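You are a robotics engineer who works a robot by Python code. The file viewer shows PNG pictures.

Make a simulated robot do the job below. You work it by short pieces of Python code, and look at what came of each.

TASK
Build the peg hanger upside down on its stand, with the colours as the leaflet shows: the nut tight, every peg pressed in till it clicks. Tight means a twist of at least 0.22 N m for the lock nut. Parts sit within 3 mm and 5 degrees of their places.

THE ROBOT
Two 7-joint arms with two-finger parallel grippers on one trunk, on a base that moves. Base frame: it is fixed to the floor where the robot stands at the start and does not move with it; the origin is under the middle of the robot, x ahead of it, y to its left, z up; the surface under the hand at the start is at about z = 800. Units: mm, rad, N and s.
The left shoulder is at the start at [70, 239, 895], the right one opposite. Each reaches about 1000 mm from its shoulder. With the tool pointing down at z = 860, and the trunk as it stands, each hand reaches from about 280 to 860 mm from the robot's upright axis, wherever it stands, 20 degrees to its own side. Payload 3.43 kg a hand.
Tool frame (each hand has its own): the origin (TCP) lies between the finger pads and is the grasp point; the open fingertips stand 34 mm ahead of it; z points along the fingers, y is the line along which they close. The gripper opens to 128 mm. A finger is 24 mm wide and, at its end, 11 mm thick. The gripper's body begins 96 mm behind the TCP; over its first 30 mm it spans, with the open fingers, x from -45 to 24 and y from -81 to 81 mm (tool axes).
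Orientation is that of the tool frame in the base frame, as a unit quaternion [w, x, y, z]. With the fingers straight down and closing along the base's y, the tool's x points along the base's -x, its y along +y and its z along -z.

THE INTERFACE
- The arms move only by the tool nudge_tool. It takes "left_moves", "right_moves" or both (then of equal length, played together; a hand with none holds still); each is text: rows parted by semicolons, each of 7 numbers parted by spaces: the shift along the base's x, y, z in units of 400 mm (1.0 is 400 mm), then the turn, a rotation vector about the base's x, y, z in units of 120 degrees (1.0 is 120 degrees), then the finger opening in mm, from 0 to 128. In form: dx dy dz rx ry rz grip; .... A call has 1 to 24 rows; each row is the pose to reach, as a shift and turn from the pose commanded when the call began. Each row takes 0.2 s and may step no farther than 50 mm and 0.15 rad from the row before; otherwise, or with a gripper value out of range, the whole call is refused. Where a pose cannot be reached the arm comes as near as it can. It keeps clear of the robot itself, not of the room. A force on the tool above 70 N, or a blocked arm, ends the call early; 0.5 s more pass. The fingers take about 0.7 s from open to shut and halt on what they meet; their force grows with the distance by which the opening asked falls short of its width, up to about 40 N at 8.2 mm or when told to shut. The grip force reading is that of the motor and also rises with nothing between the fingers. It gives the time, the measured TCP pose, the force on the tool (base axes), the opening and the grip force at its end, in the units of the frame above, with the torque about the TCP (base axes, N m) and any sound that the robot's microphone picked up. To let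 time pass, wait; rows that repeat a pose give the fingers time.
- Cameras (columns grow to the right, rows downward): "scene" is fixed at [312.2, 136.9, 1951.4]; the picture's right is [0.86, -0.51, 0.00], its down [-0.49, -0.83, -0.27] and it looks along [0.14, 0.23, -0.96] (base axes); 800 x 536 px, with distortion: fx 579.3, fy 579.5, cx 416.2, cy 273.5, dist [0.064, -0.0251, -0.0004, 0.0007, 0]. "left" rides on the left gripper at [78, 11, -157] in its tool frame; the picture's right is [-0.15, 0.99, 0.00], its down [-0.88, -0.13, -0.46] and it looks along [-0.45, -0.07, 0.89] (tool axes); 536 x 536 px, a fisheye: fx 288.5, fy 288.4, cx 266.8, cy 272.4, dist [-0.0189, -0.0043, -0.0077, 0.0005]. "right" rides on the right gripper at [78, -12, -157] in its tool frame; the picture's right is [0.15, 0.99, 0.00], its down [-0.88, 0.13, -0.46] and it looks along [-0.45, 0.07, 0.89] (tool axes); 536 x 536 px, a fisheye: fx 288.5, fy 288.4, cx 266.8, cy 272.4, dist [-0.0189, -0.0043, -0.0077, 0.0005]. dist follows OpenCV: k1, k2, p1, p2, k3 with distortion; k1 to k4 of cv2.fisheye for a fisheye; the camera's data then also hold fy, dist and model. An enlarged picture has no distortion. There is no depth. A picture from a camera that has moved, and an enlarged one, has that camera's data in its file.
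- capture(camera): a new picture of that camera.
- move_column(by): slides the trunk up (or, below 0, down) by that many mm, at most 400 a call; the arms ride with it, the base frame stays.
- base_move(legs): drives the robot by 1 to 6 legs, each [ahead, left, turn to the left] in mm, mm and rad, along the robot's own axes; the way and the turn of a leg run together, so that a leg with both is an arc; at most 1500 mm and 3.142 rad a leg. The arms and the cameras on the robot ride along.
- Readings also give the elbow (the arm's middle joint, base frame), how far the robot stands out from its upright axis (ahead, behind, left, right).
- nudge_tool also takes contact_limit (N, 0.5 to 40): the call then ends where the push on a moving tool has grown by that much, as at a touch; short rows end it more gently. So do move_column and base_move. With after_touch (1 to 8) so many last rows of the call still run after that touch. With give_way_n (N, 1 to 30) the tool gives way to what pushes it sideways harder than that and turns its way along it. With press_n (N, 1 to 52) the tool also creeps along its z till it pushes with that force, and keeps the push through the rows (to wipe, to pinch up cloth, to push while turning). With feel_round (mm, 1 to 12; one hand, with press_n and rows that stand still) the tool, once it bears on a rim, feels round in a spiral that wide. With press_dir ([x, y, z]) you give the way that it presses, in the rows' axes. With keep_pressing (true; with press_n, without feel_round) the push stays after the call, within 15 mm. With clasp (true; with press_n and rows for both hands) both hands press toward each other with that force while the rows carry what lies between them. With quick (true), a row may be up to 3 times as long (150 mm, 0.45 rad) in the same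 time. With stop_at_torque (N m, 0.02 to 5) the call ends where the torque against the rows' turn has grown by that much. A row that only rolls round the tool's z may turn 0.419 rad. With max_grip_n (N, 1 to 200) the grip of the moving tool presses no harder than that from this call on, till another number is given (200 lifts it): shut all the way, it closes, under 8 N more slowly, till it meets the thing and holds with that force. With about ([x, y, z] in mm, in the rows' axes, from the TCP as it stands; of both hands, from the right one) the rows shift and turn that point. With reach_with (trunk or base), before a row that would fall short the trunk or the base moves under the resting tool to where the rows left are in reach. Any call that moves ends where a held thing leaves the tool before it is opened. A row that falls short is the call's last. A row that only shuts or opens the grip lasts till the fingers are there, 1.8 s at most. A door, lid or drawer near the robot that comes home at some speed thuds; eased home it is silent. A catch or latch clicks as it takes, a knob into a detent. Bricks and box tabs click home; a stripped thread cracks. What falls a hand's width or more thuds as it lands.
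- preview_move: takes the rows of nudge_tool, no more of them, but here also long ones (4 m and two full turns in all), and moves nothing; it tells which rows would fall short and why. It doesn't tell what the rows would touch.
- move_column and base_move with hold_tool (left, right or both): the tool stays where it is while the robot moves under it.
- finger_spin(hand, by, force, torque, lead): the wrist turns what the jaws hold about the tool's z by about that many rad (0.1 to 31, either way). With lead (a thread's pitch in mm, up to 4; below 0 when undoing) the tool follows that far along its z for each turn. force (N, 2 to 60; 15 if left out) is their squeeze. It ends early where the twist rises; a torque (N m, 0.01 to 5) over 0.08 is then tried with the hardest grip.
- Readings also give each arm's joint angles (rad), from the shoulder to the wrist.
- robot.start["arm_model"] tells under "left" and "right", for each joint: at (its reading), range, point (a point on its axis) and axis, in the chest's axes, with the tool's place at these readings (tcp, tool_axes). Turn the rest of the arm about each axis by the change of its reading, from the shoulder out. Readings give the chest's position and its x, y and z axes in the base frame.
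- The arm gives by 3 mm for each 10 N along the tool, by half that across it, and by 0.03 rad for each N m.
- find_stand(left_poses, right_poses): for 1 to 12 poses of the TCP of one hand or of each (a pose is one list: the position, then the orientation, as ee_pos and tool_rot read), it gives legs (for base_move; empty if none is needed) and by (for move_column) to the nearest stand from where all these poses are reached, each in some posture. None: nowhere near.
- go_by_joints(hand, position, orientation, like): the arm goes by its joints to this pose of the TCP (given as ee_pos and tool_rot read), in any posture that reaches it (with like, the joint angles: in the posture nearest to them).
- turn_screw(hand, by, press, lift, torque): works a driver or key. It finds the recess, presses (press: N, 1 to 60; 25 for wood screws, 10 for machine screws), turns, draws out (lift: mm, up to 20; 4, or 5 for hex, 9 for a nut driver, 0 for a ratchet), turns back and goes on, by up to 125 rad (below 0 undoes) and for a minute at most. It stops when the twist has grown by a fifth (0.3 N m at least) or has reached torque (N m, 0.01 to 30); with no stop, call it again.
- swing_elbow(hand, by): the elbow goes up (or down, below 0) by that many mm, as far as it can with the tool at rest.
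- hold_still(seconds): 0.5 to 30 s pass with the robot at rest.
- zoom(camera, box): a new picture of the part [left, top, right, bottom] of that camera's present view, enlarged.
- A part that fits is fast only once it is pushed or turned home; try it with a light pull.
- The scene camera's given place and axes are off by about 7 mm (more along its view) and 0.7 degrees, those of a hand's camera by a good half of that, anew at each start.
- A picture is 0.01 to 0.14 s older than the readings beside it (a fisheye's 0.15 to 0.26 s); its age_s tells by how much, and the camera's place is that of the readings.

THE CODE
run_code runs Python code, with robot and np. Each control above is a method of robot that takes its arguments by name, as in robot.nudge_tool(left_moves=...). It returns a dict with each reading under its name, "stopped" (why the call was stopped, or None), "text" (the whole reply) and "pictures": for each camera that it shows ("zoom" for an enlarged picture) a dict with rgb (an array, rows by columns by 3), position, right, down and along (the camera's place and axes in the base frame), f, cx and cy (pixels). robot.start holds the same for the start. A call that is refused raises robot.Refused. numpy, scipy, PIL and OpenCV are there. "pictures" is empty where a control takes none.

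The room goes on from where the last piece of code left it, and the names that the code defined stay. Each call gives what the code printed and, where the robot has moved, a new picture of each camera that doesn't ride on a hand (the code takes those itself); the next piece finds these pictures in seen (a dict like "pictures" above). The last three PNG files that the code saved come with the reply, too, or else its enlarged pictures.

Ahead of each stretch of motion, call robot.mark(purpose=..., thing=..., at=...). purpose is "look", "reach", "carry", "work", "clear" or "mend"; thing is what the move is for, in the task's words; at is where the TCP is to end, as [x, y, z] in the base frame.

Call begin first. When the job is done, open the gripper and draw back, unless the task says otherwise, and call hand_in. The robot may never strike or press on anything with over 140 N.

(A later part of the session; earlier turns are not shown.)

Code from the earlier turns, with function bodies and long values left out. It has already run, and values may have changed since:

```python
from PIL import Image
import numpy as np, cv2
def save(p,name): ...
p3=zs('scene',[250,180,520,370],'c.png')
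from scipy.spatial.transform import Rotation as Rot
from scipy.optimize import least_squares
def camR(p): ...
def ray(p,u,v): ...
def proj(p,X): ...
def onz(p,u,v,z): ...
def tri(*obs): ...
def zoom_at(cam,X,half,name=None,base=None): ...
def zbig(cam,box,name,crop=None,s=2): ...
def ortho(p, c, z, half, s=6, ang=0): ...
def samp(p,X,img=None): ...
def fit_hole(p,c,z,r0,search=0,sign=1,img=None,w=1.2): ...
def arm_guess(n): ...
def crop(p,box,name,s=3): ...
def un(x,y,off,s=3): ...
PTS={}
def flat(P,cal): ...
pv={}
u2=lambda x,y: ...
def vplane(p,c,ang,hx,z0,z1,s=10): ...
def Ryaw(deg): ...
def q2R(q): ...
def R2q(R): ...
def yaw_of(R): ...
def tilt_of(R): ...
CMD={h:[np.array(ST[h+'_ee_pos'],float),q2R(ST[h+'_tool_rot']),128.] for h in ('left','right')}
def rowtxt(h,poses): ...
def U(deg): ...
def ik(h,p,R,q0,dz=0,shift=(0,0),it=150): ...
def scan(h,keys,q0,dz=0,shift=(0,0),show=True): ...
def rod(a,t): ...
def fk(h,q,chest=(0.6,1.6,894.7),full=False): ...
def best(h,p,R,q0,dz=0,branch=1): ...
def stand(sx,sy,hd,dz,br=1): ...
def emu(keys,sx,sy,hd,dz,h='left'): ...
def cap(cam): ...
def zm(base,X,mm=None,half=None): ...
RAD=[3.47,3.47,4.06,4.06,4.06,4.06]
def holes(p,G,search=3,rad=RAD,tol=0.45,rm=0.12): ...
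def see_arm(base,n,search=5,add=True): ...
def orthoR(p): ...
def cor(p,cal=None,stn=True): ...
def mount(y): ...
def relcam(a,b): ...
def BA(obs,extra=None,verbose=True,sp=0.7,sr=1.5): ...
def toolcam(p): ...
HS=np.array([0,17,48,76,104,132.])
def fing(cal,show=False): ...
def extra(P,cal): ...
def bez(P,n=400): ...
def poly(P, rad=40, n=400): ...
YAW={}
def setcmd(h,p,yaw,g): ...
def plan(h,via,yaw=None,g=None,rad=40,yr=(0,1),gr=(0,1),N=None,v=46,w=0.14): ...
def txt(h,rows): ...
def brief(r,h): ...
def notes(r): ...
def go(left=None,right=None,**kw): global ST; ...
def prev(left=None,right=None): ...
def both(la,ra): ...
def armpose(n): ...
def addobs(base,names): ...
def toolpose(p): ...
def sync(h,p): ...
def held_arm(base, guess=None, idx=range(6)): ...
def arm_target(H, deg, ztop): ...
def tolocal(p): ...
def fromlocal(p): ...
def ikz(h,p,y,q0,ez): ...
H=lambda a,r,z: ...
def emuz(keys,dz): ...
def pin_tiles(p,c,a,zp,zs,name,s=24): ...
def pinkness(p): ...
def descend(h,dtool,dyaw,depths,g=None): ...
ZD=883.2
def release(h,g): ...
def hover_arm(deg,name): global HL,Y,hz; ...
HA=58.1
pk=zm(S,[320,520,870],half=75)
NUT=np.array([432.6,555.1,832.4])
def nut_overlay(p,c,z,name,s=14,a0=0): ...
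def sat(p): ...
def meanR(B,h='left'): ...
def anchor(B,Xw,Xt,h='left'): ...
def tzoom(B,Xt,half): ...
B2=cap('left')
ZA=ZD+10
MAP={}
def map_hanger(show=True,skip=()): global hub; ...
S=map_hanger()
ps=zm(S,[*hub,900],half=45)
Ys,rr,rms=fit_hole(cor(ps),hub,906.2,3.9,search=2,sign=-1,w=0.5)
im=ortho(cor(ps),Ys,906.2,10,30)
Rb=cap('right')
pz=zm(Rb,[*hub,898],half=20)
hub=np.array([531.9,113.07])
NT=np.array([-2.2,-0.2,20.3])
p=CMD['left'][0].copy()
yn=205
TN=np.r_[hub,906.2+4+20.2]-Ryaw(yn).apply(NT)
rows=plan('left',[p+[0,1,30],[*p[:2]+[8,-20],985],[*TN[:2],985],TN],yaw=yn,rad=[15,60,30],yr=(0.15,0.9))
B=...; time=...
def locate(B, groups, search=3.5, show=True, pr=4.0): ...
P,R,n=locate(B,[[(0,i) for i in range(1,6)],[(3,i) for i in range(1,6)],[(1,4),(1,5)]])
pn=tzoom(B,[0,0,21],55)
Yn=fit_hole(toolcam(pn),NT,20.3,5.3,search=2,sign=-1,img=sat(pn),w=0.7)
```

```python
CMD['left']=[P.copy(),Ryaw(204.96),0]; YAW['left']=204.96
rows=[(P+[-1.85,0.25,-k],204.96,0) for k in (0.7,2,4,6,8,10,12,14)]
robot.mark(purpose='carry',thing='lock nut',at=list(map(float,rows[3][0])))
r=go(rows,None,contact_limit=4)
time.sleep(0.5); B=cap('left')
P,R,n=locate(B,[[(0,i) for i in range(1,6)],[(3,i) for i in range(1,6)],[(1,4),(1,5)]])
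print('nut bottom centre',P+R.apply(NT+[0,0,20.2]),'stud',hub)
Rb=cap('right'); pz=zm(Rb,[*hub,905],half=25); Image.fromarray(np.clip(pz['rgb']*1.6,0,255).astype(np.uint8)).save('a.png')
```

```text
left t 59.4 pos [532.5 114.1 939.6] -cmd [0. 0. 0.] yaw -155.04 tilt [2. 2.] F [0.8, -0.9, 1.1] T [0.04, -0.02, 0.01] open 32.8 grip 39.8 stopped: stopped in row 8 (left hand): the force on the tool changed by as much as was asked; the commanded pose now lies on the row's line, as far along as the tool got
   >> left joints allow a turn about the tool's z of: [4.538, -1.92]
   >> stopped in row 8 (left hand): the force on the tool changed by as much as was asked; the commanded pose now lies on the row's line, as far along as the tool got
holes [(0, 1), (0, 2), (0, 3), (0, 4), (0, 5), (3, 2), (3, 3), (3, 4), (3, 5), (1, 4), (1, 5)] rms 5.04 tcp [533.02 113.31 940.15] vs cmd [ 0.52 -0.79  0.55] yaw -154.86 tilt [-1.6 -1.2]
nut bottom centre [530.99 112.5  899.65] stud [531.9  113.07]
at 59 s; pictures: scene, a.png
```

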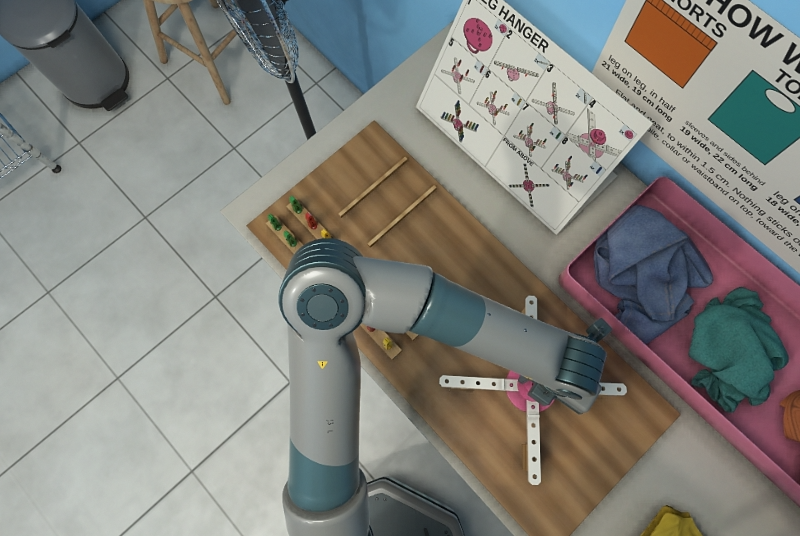

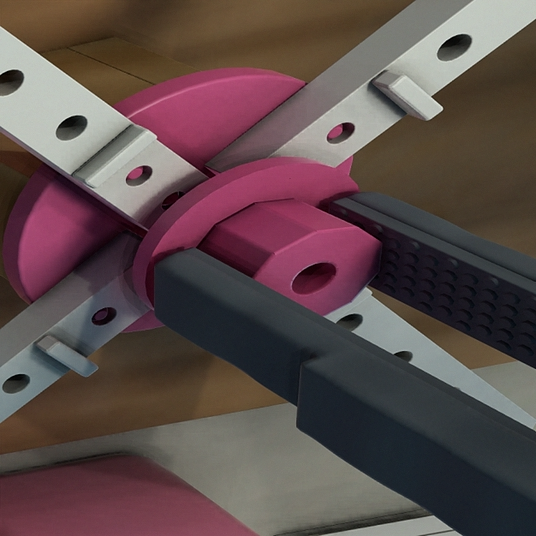

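```python
y0=204.96; p=CMD['left'][0].copy(); ax=p+Ryaw(y0).apply([-2.1,-0.15,0])
rows=[]
for k in range(1,25):
    a=8.3*k if k<24 else 8.3*23.5
    rows.append((ax-Ryaw(y0-a).apply([-2.1,-0.15,0])-[0,0,0.6+1.5*a/360],y0-a,0))
robot.mark(purpose='work',thing='lock nut',at=list(map(float,rows[-1][0])))
r=go(rows,None,press_n=4,stop_at_torque=0.25)
print(r['text'])
B=cap('left'); save(B,'b.png')
Rb=cap('right'); pz=zm(Rb,[*hub,905],half=25); Image.fromarray(np.clip(pz['rgb']*1.6,0,255).astype(np.uint8)).save('a.png')
```

```text
left t 64.8 pos [527.9 112.6 939.5] -cmd [0. 0. 0.] yaw 10.21 tilt [ 0. -2.] F [4.2, 1.4, 2.4] T [-0.07, -0.23, 0.05] open 32.8 grip 39.8 stopped: None
   >> left joints allow a turn about the tool's z of: [1.047, -5.236]
t: 64.8
left_ee_pos: [527.9, 112.6, 939.5]
left_tool_rot: [0.001, -0.089, 0.996, 0.0]
left_force: [4.2, 1.4, 2.4]
left_wrist_torque: [-0.07, -0.23, 0.05]
left_opening: 32.8
left_finger_force: 39.8
left_joint angles: [-0.604, 2.096, 0.878, 2.087, -1.11, 1.524, -1.918]
left_elbow: [329.2, 389.1, 1175.5]
right_ee_pos: [421.6, -269.8, 1020.9]
right_tool_rot: [-0.001, 0.09, 0.996, -0.002]
right_force: [-0.6, -0.9, 0.4]
right_wrist_torque: [-0.03, -0.01, 0.0]
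right_opening: 36.1
right_finger_force: 0.1
right_joint angles: [2.03, 0.37, -1.342, 1.96, -1.018, 1.752, -1.447]
right_elbow: [370.7, -593.7, 1183.1]
left joints allow a turn about the tool's z of: [1.047, -5.236]
trunk travel left (down, up): [-474.0, 466.0]
robot x, y, heading: [4.3, -161.7, -0.17]
stands out: [521.0, 299.0, 684.0, 432.0]
chest position: [10.2, -160.5, 994.5]
chest axes: [[0.9847, -0.1744, -0.0037], [0.1743, 0.9847, -0.0014], [0.0039, 0.0007, 1.0]]
at 65 s; pictures: scene, b.png, a.png
```

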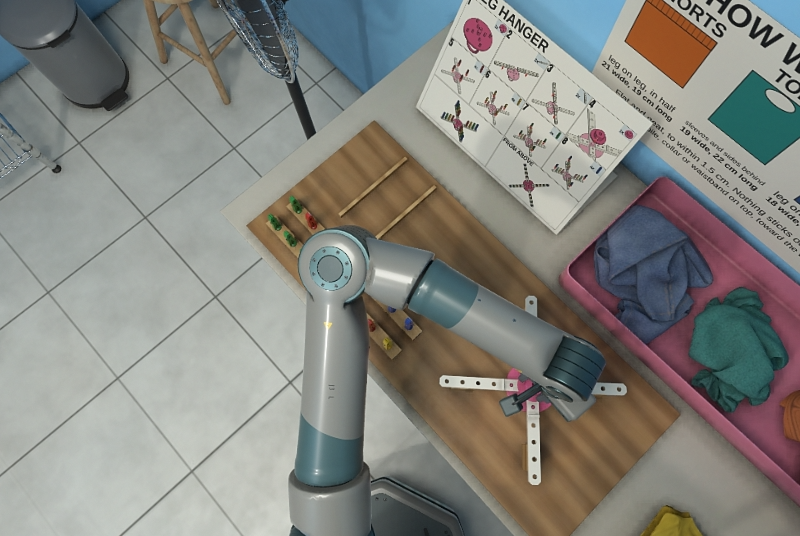

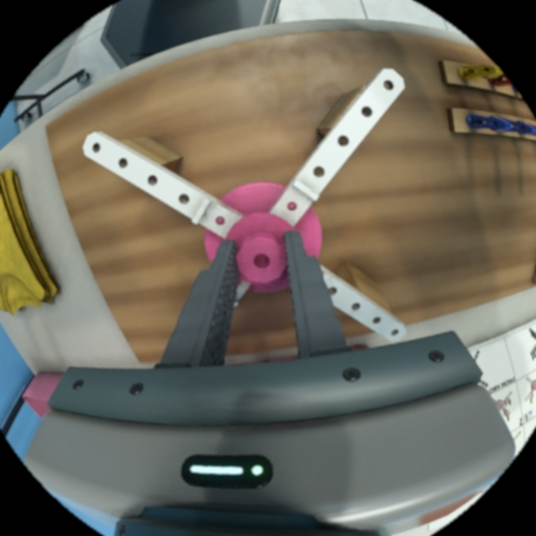

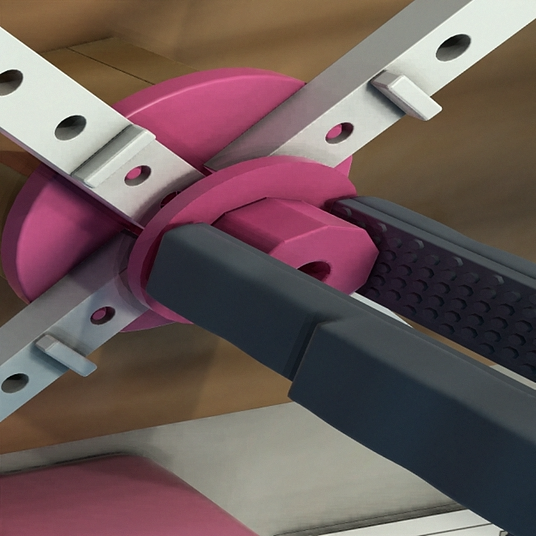

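```python
p=CMD['left'][0].copy(); y0=YAW['left']
pc_=p+[3.0,0.5,0.3]
rows=[(p,y0,42),(pc_,y0+6,42)]+[(pc_,y0+a,42) for a in (26,49,72,95,118,141,164,180)]
robot.mark(purpose='work',thing='lock nut',at=list(map(float,pc_)))
try: r=go(rows)
except robot.Refused as e: print('refused',e)
time.sleep(0.6); B=cap('left'); pn=tzoom(B,[0,0,21],55)
print(fit_hole(toolcam(pn),[0,0],20.8,5.3,search=3,sign=-1,img=sat(pn),w=0.7)); nut_overlay(pn,[0,0],20.8,'a.png')
P,R,n=locate(B,[[(0,i) for i in range(1,6)],[(3,i) for i in range(1,6)]])
```

```text
left t 68.0 pos [529.8 113.9 938.4] -cmd [-1.1  0.8 -1.4] yaw -170.02 tilt [0. 0.] F [0.0, 0.0, 0.2] T [-0.02, -0.03, 0.03] open 41.9 grip 0.1 stopped: None
   >> left joints allow a turn about the tool's z of: [4.189, -2.094]
(array([-0.35, -0.48, 20.8 ]), np.float64(5.419296839572764), np.float64(0.13766005289990685))
holes [(0, 1), (0, 2), (0, 3), (0, 4), (0, 5), (3, 1), (3, 2), (3, 3), (3, 4), (3, 5)] rms 4.63 tcp [531.5  111.95 938.28] vs cmd [ 0.6  -1.15 -1.52] yaw -170.51 tilt [4.2 5. ]
at 68 s; pictures: scene, a.png
```

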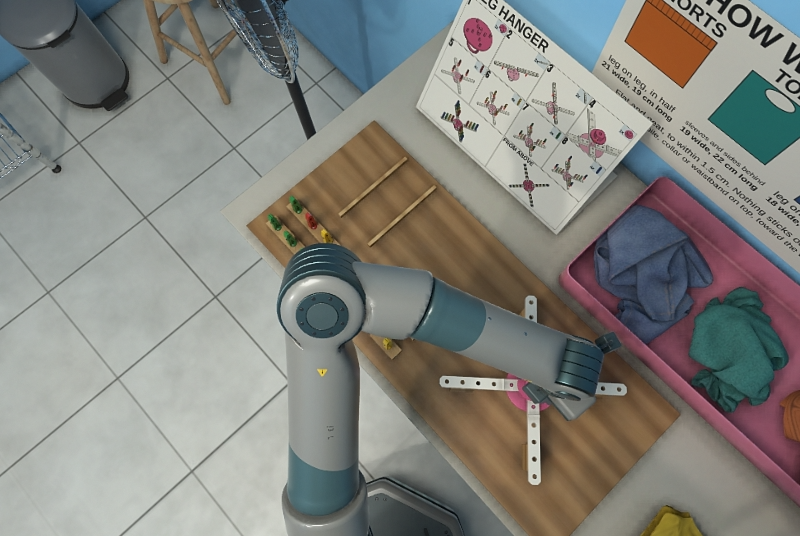

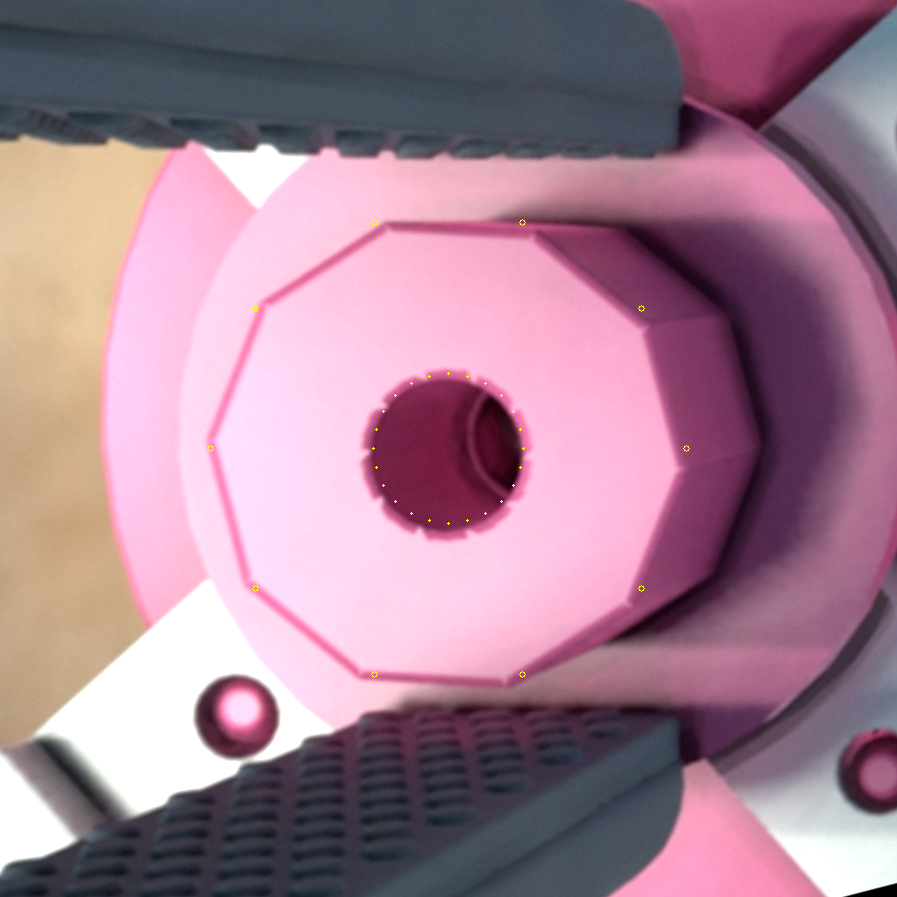

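```python
def nut_side(name=None):
    Rb=cap('right'); pz=zm(Rb,[*hub,905],half=25); Image.fromarray(np.clip(pz['rgb']*1.6,0,255).astype(np.uint8)).resize((804,804),Image.LANCZOS).save(name or 'a.png'); return pz
pz0=nut_side('a.png')
r=robot.finger_spin(hand='left',by=9.4,force=15,torque=0.3,lead=1.5); ST=r; brief(r,'left'); notes(r)
pz1=nut_side('b.png')
```

```text
left t 99.3 pos [530.5 114.6 936.2] -cmd [-0.4  1.5 -3.6] yaw 11.14 tilt [-3. -8.] F [0.6, 0.1, 0.6] T [-0.01, 0.0, -0.02] open 49.2 grip 0.1 stopped: None
   >> fingers rolled: 9.407
   >> strokes: 4
at 99 s; pictures: scene, a.png, b.png
```

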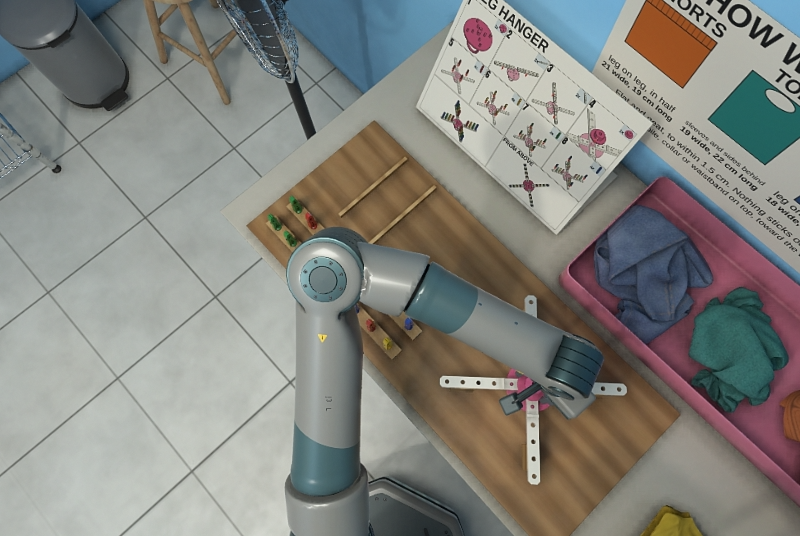

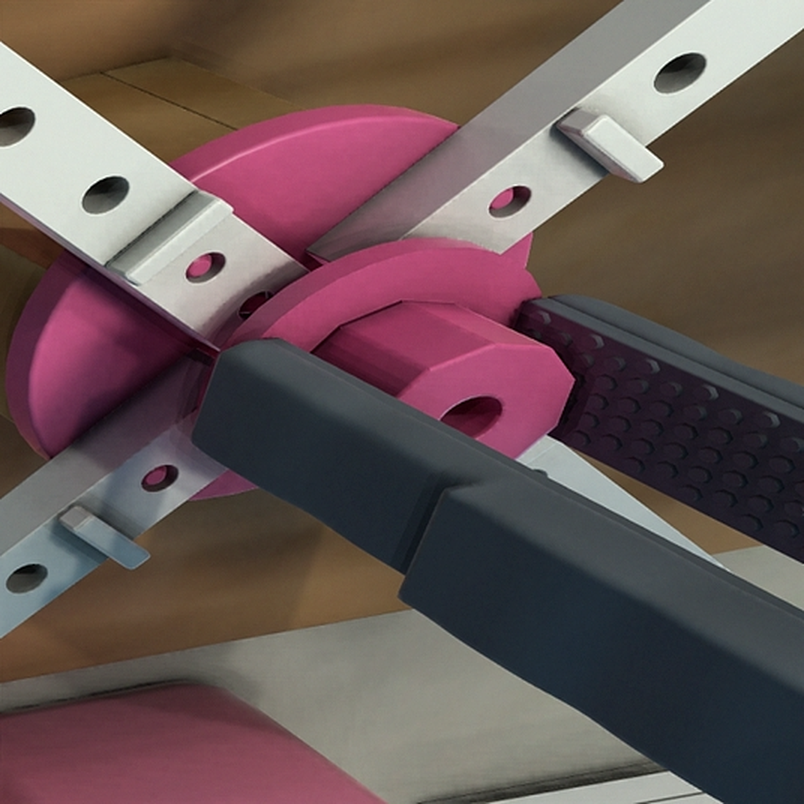

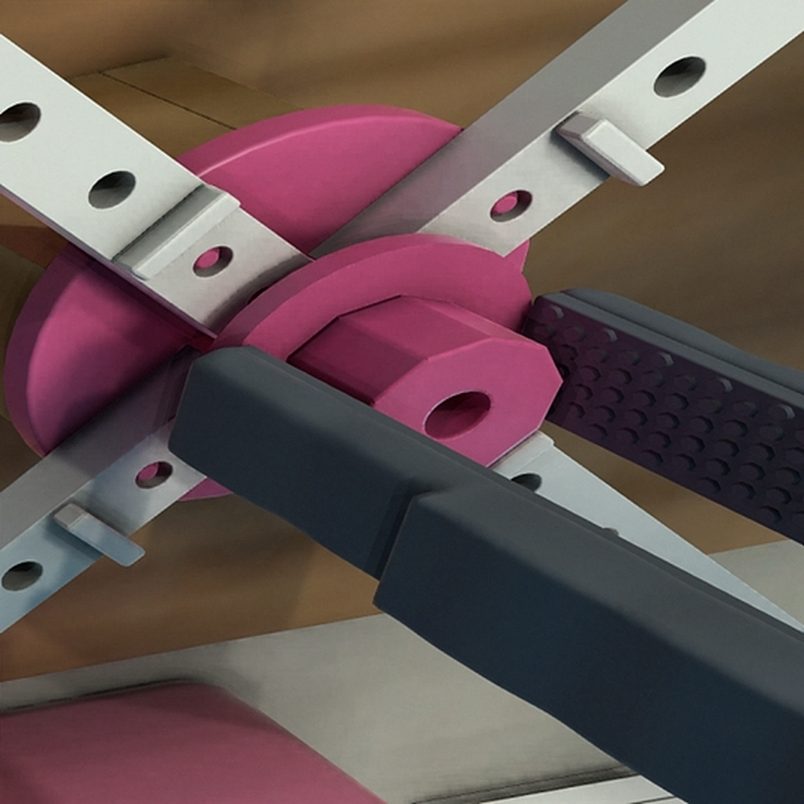

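```python
B=cap('left'); save(B,'a.png')
S=cap('scene'); ps=zm(S,[*hub,893],half=110); save(ps,'b.png')
_=map_hanger()
pzz=zm(B,[*hub,893],58); im=ortho(cor(pzz),hub,892,52,10); Image.fromarray(im).save('c.png')
```

```text
0 not seen
1 [1, 2, 3, 4, 5] centre [531.42 114.22] dir 148.25 scale 1.0005 res 0.01
2 [1, 2, 3, 4, 5] centre [530.43 114.16] dir 238.31 scale 1.0009 res 0.02
3 [4, 5] centre [530.77 113.53] dir 328.21 scale 0.9992 res 0.00
at 99 s; pictures: a.png, b.png, c.png
```

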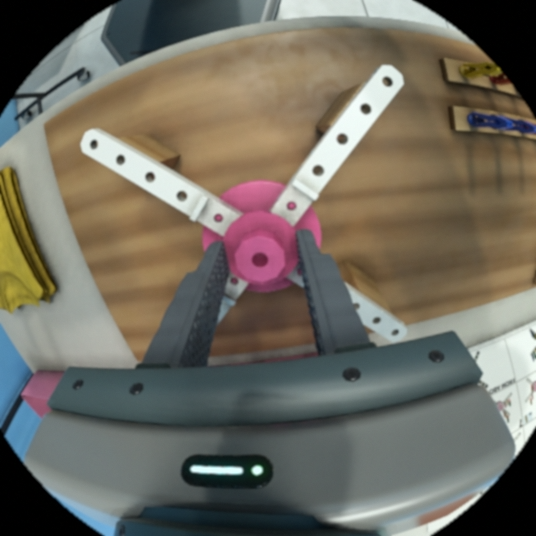

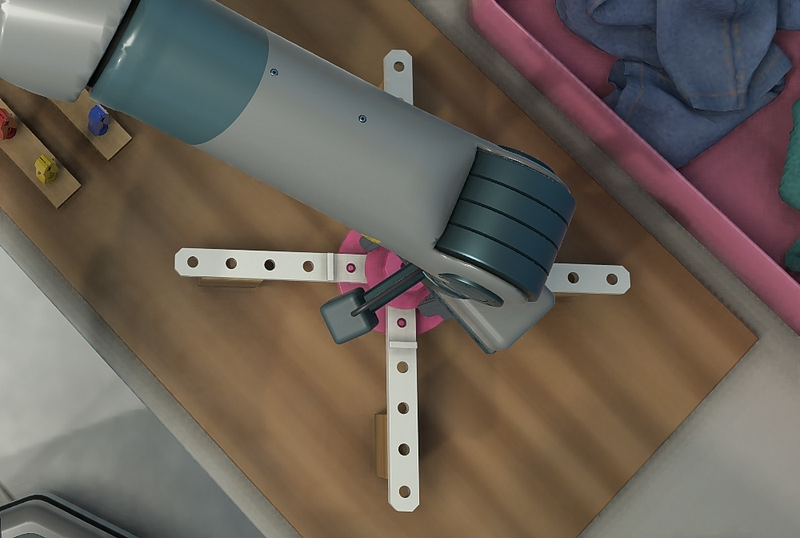

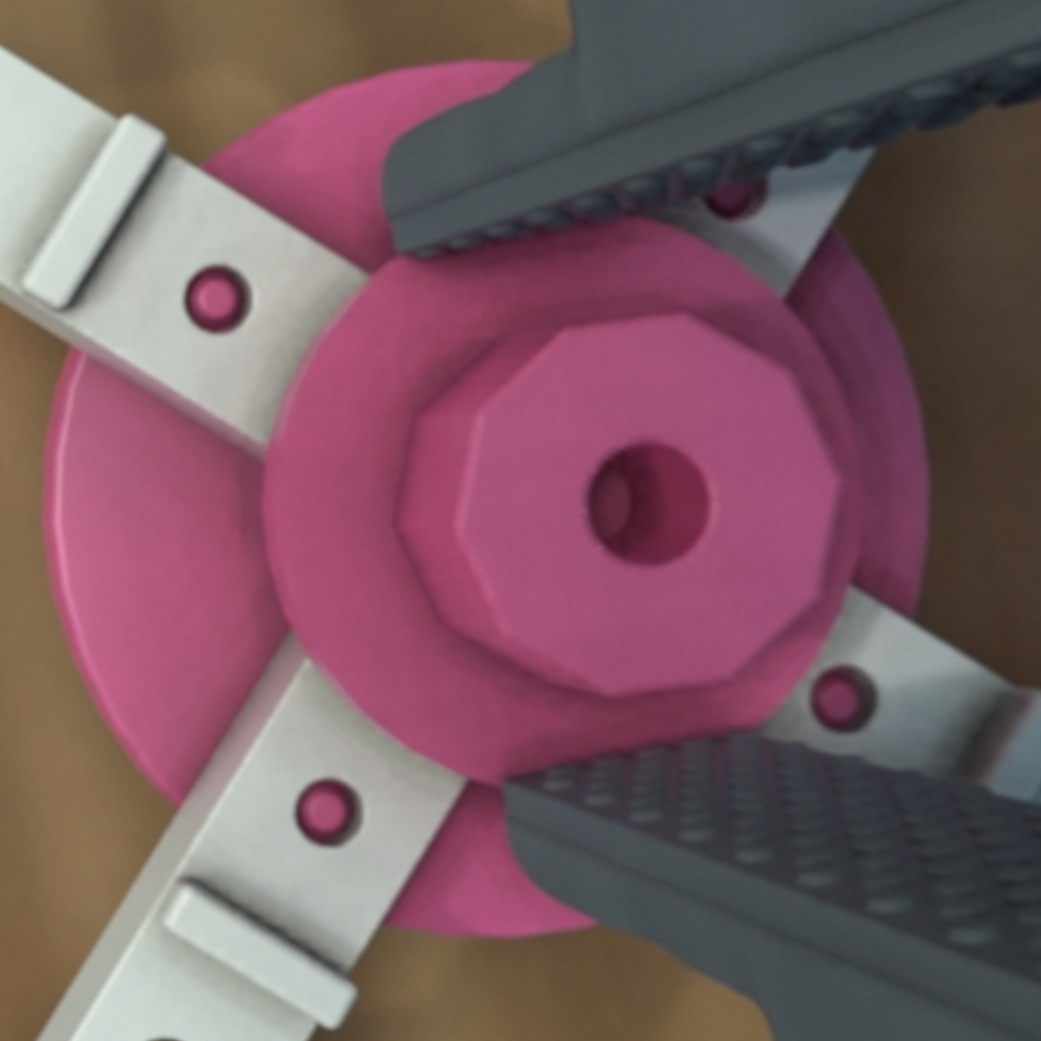

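```python
robot.mark(purpose='work',thing='lock nut',at=[531,114,933])
r=robot.finger_spin(hand='left',by=20,force=15,torque=0.3,lead=1.5); ST=r; brief(r,'left'); notes(r)
pz2=nut_side('a.png'); B=cap('left'); save(B,'b.png'); _=map_hanger()
```

```text
left t 161.5 pos [532.5 115.3 935.6] -cmd [ 1.6  2.2 -4.2] yaw -28.96 tilt [-12.  -7.] F [-0.8, 0.4, -0.4] T [0.04, 0.03, 0.0] open 48.1 grip 0.0 stopped: None
   >> fingers rolled: 16.406
   >> strokes: 6
0 not seen
1 [1, 2, 3, 4, 5] centre [531.32 114.28] dir 148.37 scale 1.0004 res 0.01
2 [2, 3, 4, 5] centre [530.73 114.46] dir 239.06 scale 1.0010 res 0.02
3 [4, 5] centre [531.39 113.55] dir 328.17 scale 0.9999 res 0.00
at 162 s; pictures: scene, a.png, b.png
```

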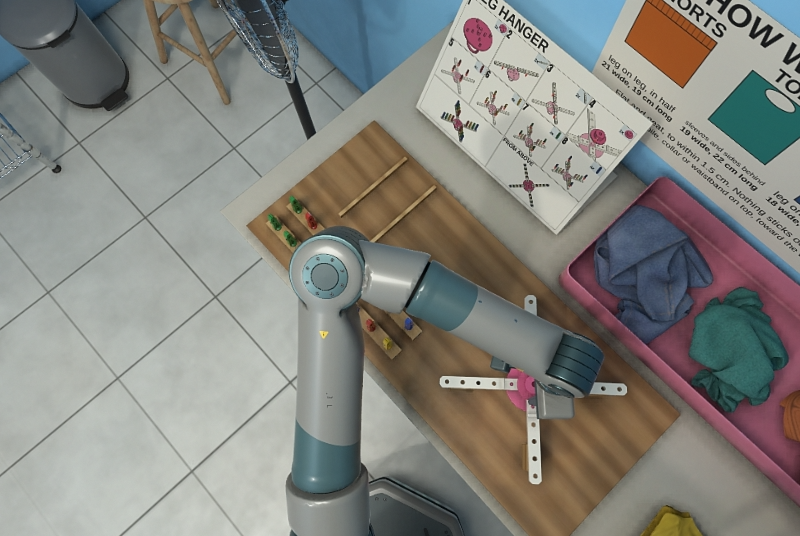

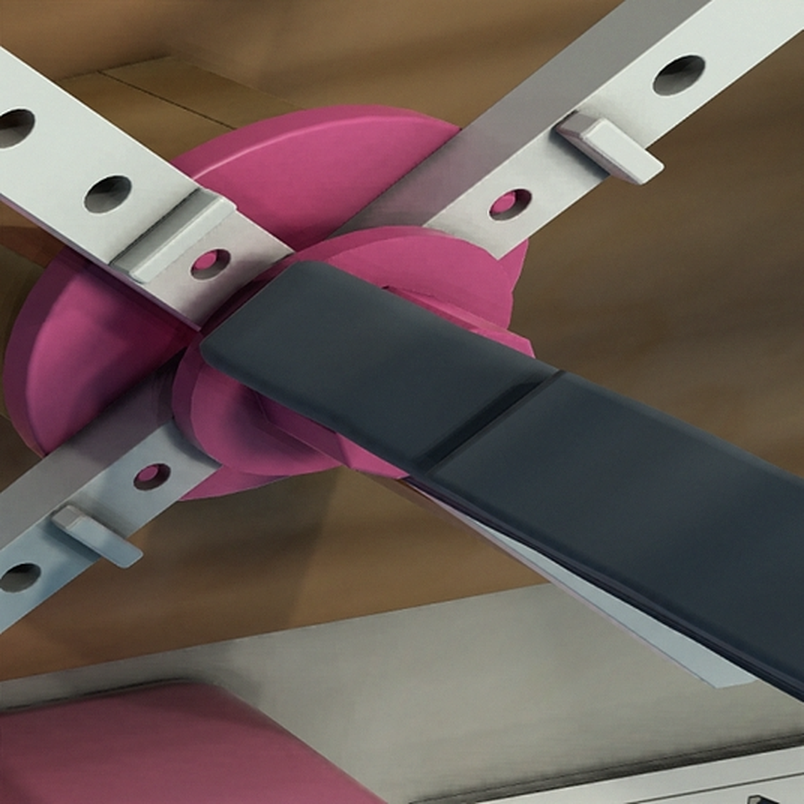

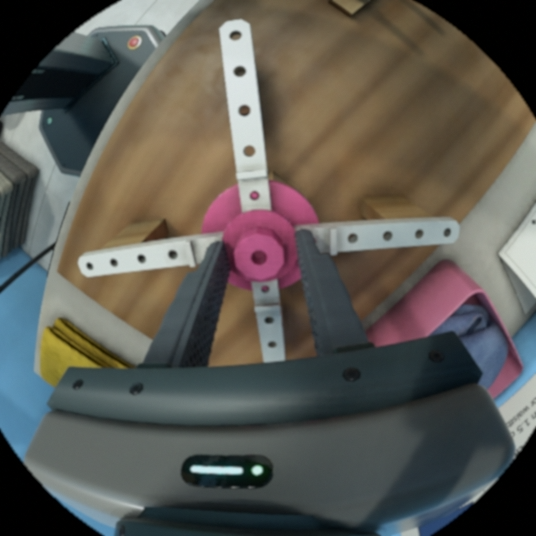

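```python
print(r['text']); print({k:v for k,v in r.items() if k not in ('text','pictures') and not k.startswith(('left_','right_'))})
```

```text
t: 161.5
left_ee_pos: [532.5, 115.3, 935.6]
left_tool_rot: [0.005, 0.25, 0.968, -0.005]
left_force: [-0.8, 0.4, -0.4]
left_mean force: [-0.14, -0.09, -0.28]
left_wrist_torque: [0.04, 0.03, 0.0]
left_opening: 48.1
left_finger_force: 0.0
left_joint angles: [-0.489, 2.152, 0.691, 2.08, -1.072, 1.415, -2.667]
left_elbow: [316.2, 379.2, 1207.1]
right_ee_pos: [421.4, -269.7, 1021.1]
right_tool_rot: [-0.001, 0.09, 0.996, -0.002]
right_force: [-0.8, 0.5, 0.3]
right_mean force: [0.08, 0.23, 0.08]
right_wrist_torque: [0.01, -0.01, 0.02]
right_opening: 36.1
right_finger_force: 0.0
right_joint angles: [2.032, 0.37, -1.342, 1.958, -1.018, 1.752, -1.447]
right_elbow: [370.2, -592.9, 1181.7]
trunk travel left (down, up): [-475.0, 465.0]
robot x, y, heading: [4.3, -161.7, -0.17]
stands out: [523.0, 299.0, 675.0, 432.0]
chest position: [9.2, -159.9, 993.0]
chest axes: [[0.9847, -0.1743, -0.0034], [0.1743, 0.9847, -0.0012], [0.0035, 0.0006, 1.0]]
fingers rolled: 16.406
strokes: 6
{'stopped': None, 't': 161.5, 'trunk travel left (down, up)': [-475.0, 465.0], 'robot x, y, heading': [4.3, -161.7, -0.17], 'stands out': [523.0, 299.0, 675.0, 432.0], 'chest position': [9.2, -159.9, 993.0], 'chest axes': [[0.9847, -0.1743, -0.0034], [0.1743, 0.9847, -0.0012], [0.0035, 0.0006, 1.0]], 'fingers rolled': 16.406, 'strokes': 6}
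at 162 s; pictures: none, as the robot has not moved
```

```python
hub=np.array([531.1,114.1])
P,R,n=locate(B,[[(1,i) for i in range(1,6)],[(2,i) for i in range(2,6)],[(3,i) for i in range(1,4)]])
pn=tzoom(B,[0,0,21],55); t=toolcam(pn)
for z in (20,21,22,23,24):
    Yn=fit_hole(t,[0,0],z,5.3,search=3,sign=-1,img=sat(pn),w=0.7); print(z,Yn[0],round(Yn[1],2),round(Yn[2],2),P+R.apply(Yn[0]))
nut_overlay(pn,Yn[0][:2],24,'a.png')
Rb=cap('right'); pz=zm(Rb,[*(hub+U(290)*22),895],half=12); Image.fromarray(np.clip(pz['rgb']*2.2,0,255).astype(np.uint8)).resize((804,804),Image.LANCZOS).save('b.png')
```

```text
holes [(1, 1), (1, 2), (1, 3), (1, 4), (1, 5), (2, 2), (2, 3), (2, 4), (2, 5), (3, 1), (3, 2), (3, 3)] rms 0.58 tcp [532.67 114.69 934.57] vs cmd [ 1.77  1.59 -5.23] yaw -29.03 tilt [-10.4  -5.5]
20 [ 0.91 -1.23 20.  ] 5.25 0.04 [531.38 113.85 914.57]
21 [ 0.46 -1.33 21.  ] 5.29 0.04 [531.73 113.53 913.57]
22 [ 0.01 -1.44 22.  ] 5.32 0.04 [532.08 113.21 912.58]
23 [-0.44 -1.54 23.  ] 5.35 0.04 [532.43 112.89 911.58]
24 [-0.89 -1.65 24.  ] 5.38 0.05 [532.78 112.57 910.59]
at 162 s; pictures: a.png, b.png
```

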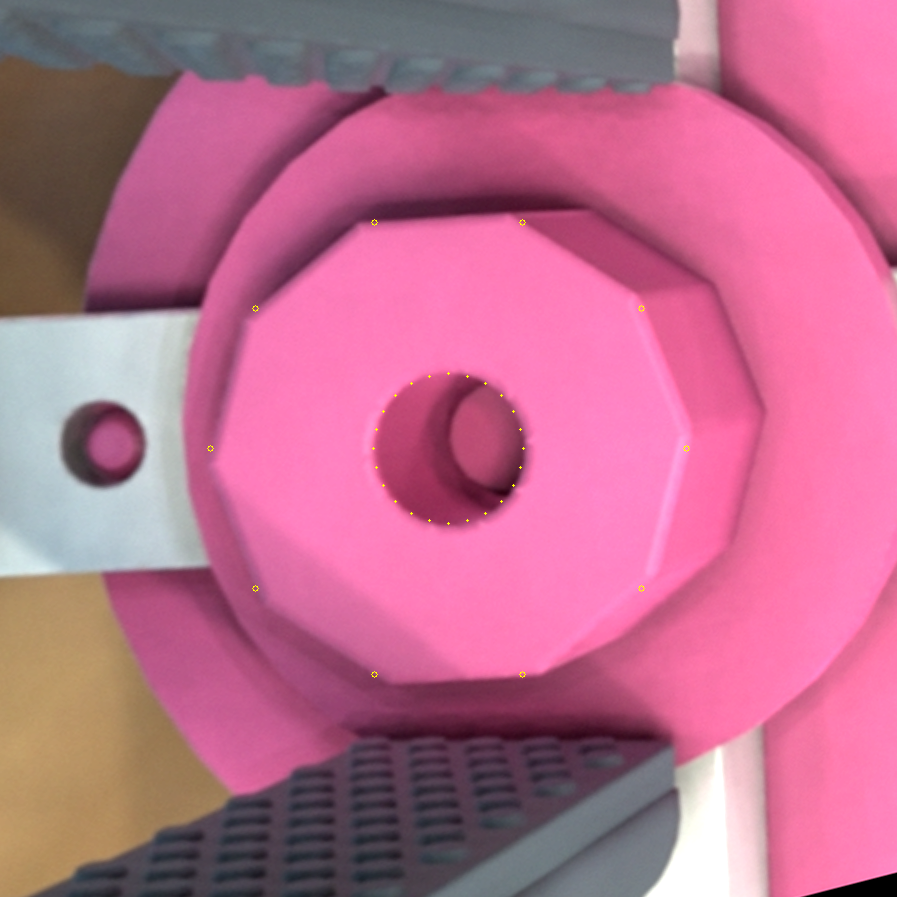

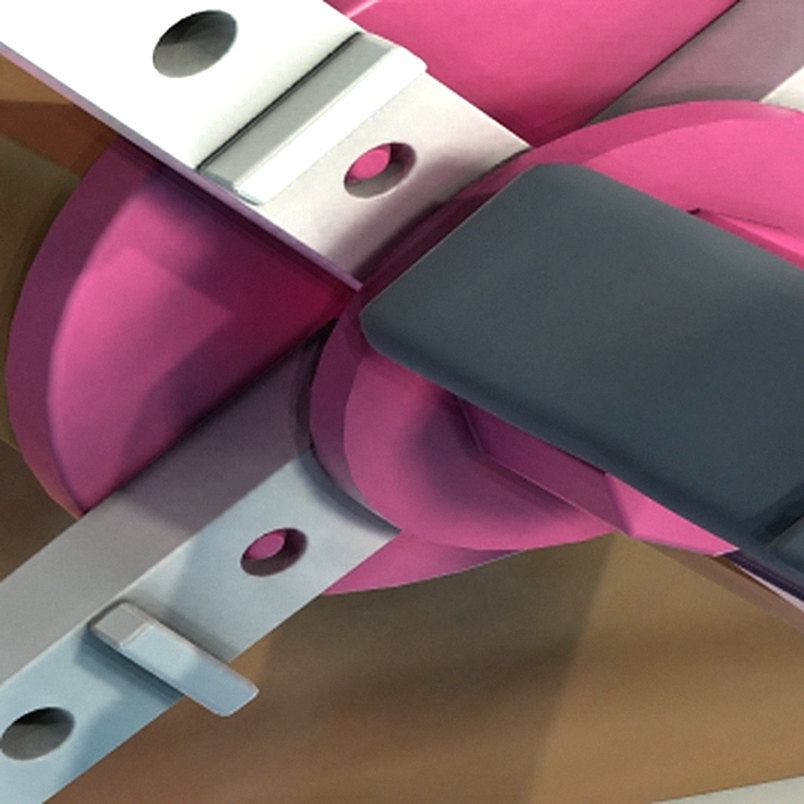

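```python
CMD['left']=[P.copy(),Rot.from_rotvec([-0.009,-0.005,0])*Ryaw(-29.0),48]; YAW['left']=-29.0
pc_=np.array([531.3,114.1,934.4])
rows=[(pc_,-29+a,46) for a in (6,26,49,72,95,118,141,164,178)]
r=go(rows)
time.sleep(0.5); B=cap('left'); pn=tzoom(B,[0,0,21],55); print(fit_hole(toolcam(pn),[0,0],20,5.3,search=3,sign=-1,img=sat(pn),w=0.7))
r=robot.finger_spin(hand='left',by=10,force=20,torque=0.3,lead=1.5); ST=r; brief(r,'left'); notes(r)
B=cap('left'); save(B,'a.png'); _=map_hanger()
Rb=cap('right'); pz=zm(Rb,[*(hub+U(290)*22),895],half=12); Image.fromarray(np.clip(pz['rgb']*2.2,0,255).astype(np.uint8)).resize((804,804),Image.LANCZOS).save('b.png')
```

```text
left t 163.9 pos [530.1 115.6 936.5] -cmd [-1.2  1.5  2.1] yaw 148.90 tilt [-5.  4.] F [-0.3, 0.0, 0.2] T [0.02, -0.01, -0.02] open 46.2 grip 0.1 stopped: None
   >> left joints allow a turn about the tool's z of: [3.491, -2.793]
(array([ 1.48,  0.6 , 20.  ]), np.float64(5.585556178715197), np.float64(0.22055579272503312))
left t 186.5 pos [531.6 115.2 935. ] -cmd [0.3 1.1 0.6] yaw 111.19 tilt [3. 8.] F [0.0, -0.1, 0.3] T [0.0, -0.04, 0.0] open 47.5 grip 0.1 stopped: the twist at the wrist rose to the torque asked for
   >> fingers rolled: 3.526
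   >> strokes: 4
   >> stopped: the twist at the wrist rose to the torque asked for
0 [4, 5] centre [531.94 113.03] dir 58.61 scale 0.9992 res 0.00
1 [1, 2, 3, 4, 5] centre [531.71 114.45] dir 148.73 scale 1.0005 res 0.02
2 [2, 3, 4, 5] centre [530.37 114.51] dir 239.13 scale 1.0013 res 0.02
3 [4, 5] centre [531.09 113.31] dir 328.14 scale 0.9997 res 0.00
at 187 s; pictures: scene, a.png, b.png
```

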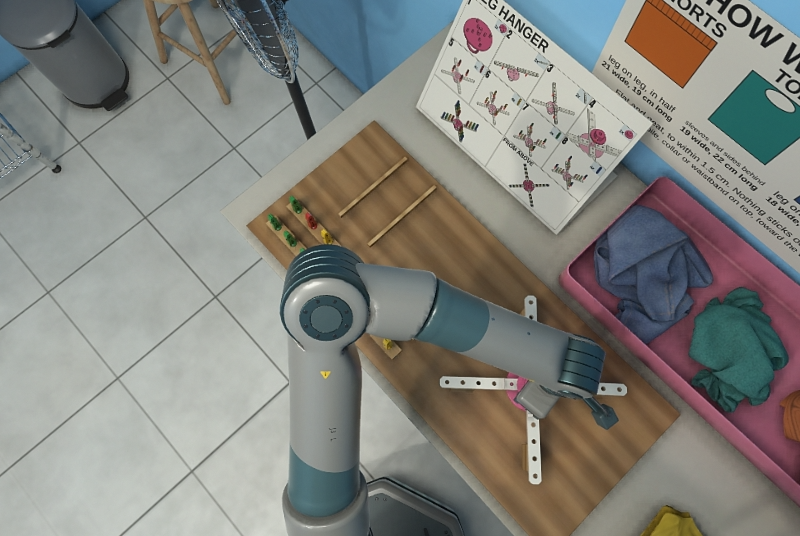

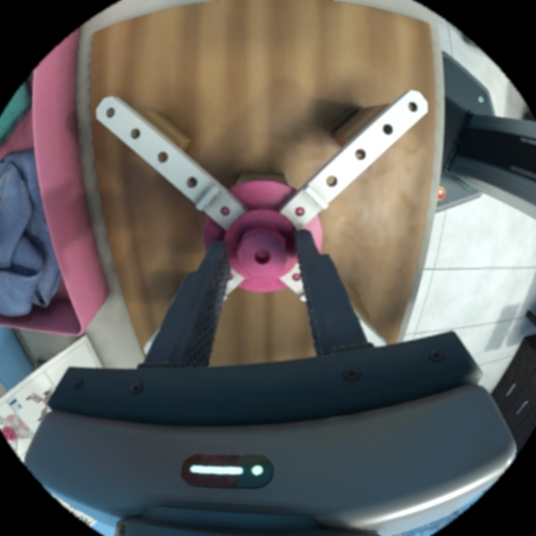

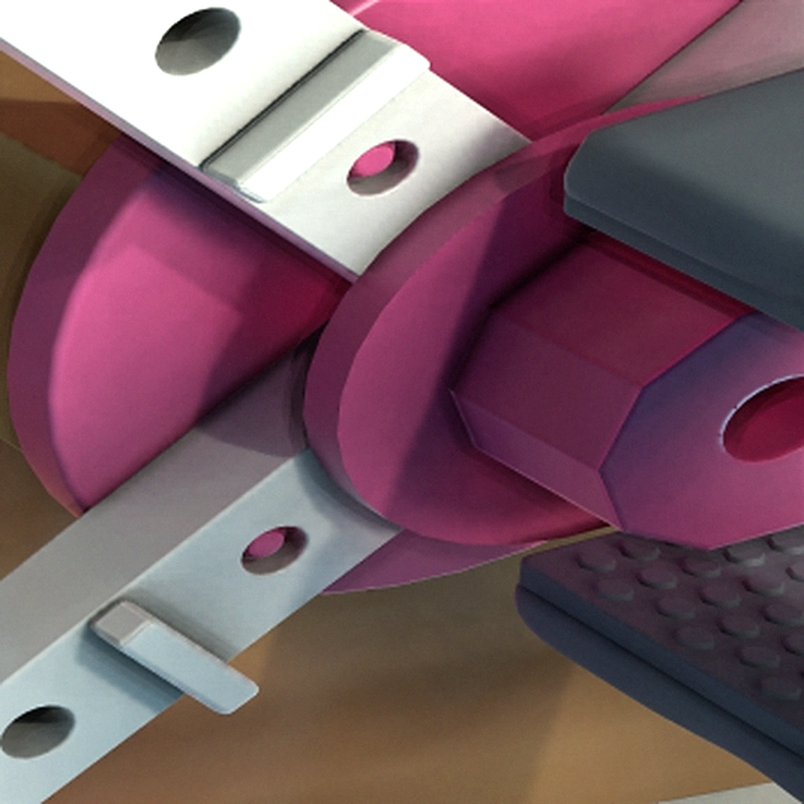

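```python
print(PTS['N0'],PTS['F0'],PTS['F4'],PTS['c1'],PTS['c2'],PTS['c3'])
d=(PTS['F4']-PTS['F0'])[:2]/4; print(np.linalg.norm(d),np.degrees(np.arctan2(d[1],d[0])))
RA=np.degrees(np.arctan2(d[1],d[0])); ZT=887.8
PEG={f'{r_}{i}':np.r_[PTS[r_+'0'][:2]+48*i*U(RA),ZT] for r_ in 'NF' for i in range(8)}
COL=dict(zip([f'N{i}' for i in range(8)]+[f'F{i}' for i in range(8)],'YRBYYGGG'+'BBRRBYRG'))
def peg_tiles(src,name,z=None,s=12):
    tiles=[]
    for k in PEG:
        best_=None
        for p in src:
            c=cor(p); uv=proj(c,PEG[k])[0]; m=min(uv[0],uv[1],p['rgb'].shape[1]-uv[0],p['rgb'].shape[0]-uv[1])
            if m>22 and best_ is None and k not in p.get('hid',()): best_=c
        im=ortho(best_,PEG[k],ZT,9,s,np.radians(RA)).copy() if best_ else np.zeros((18*s+1,18*s+1,3),np.uint8)
        im=np.clip(im*1.3,0,255).astype(np.uint8); m=9*s
        cv2.drawMarker(im,(m,m),(255,255,255),cv2.MARKER_CROSS,14,1); cv2.putText(im,k+COL[k],(3,14),0,0.5,(255,255,255)); tiles.append(im)
    Image.fromarray(np.vstack([np.hstack(tiles[i:i+4]) for i in range(0,16,4)])).save(name)
pk['hid']=('N2','F3','N1','F2')
pC=dict(p3,cam='scene',st=None)
peg_tiles([pv['scene'],pk,pC],'a.png')
```

```text
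[343.56 313.84 887.89] [397.07 326.94 887.47] [352.03 513.51 887.66] [336.83 287.11 823.97] [361.87 293.27 824.12] [390.14 300.04 824.24]
47.980496855658366 103.57177721004199
at 187 s; pictures: a.png
```

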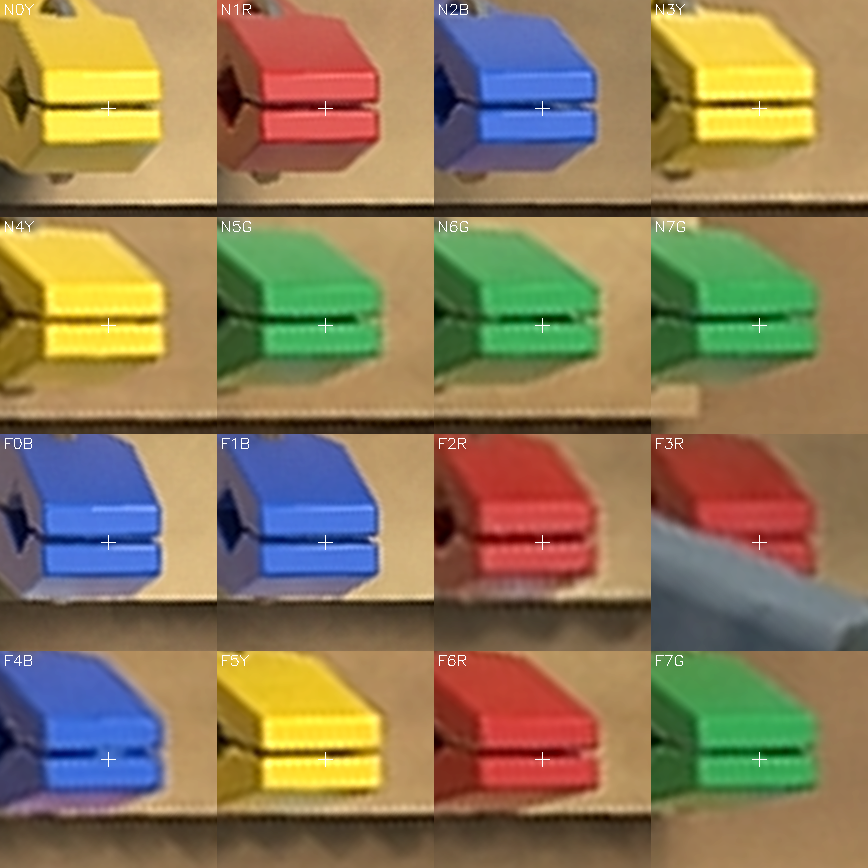

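```python
for k in PEG: PEG[k][:2]+=-0.45*U(RA)+0.45*U(RA+90)
P,R,n=locate(B,[[(2,i) for i in range(1,6)],[(3,i) for i in range(1,6)]])
CMD['left']=[P.copy(),Rot.from_rotvec(np.r_[tilt_of(R)*0.7/1000,0])*Ryaw(yaw_of(R)),47.5]; YAW['left']=yaw_of(R)
k='F2'; G=PEG[k]+[0,0,5]
rows=plan('left',[P+[0,0,48],[*G[:2],P[2]+48],G+[0,0,42]],yaw=RA,g=30,rad=[30,25],yr=(0.1,0.8),gr=(0.15,0.7))
print(len(rows))
if prev(rows):
    robot.mark(purpose='reach',thing='red peg',at=list(map(float,G)))
    r=go(rows); time.sleep(0.5)
    B=cap('left'); save(B,'a.png'); pg=tzoom(B,[0,0,70],45); save(pg,'b.png')
    im=ortho(toolcam(pg),[0,0],47,15,20); cv2.drawMarker(im,(300,300),(255,255,255),cv2.MARKER_CROSS,30,1); Image.fromarray(im).save('c.png')
    S=map_hanger()
```

```text
holes [(2, 1), (2, 2), (2, 3), (2, 4), (2, 5), (3, 1), (3, 2), (3, 3), (3, 4), (3, 5)] rms 0.55 tcp [531.61 114.24 935.12] vs cmd [0.31 0.14 0.72] yaw 111.27 tilt [8.  9.1]
11
every row is in reach
left t 189.3 pos [373.3 420.2 935.8] -cmd [-0.91  0.48  1.  ] yaw 103.49 tilt [ 2. -1.] F [-0.8, 0.0, 0.1] T [-0.05, 0.01, -0.01] open 30.5 grip 0.0 stopped: None
   >> left joints allow a turn about the tool's z of: [1.92, -4.538]
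0 [1, 2, 3, 4, 5] centre [531.77 113.01] dir 58.57 scale 1.0018 res 0.02
1 [1, 2, 3, 4, 5] centre [531.71 114.46] dir 148.73 scale 1.0004 res 0.02
2 [1, 2, 3, 4, 5] centre [530.38 114.52] dir 239.12 scale 1.0012 res 0.02
3 [1, 2, 3, 4, 5] centre [531.05 113.32] dir 328.14 scale 1.0009 res 0.01
at 189 s; pictures: scene, a.png, b.png, c.png
```

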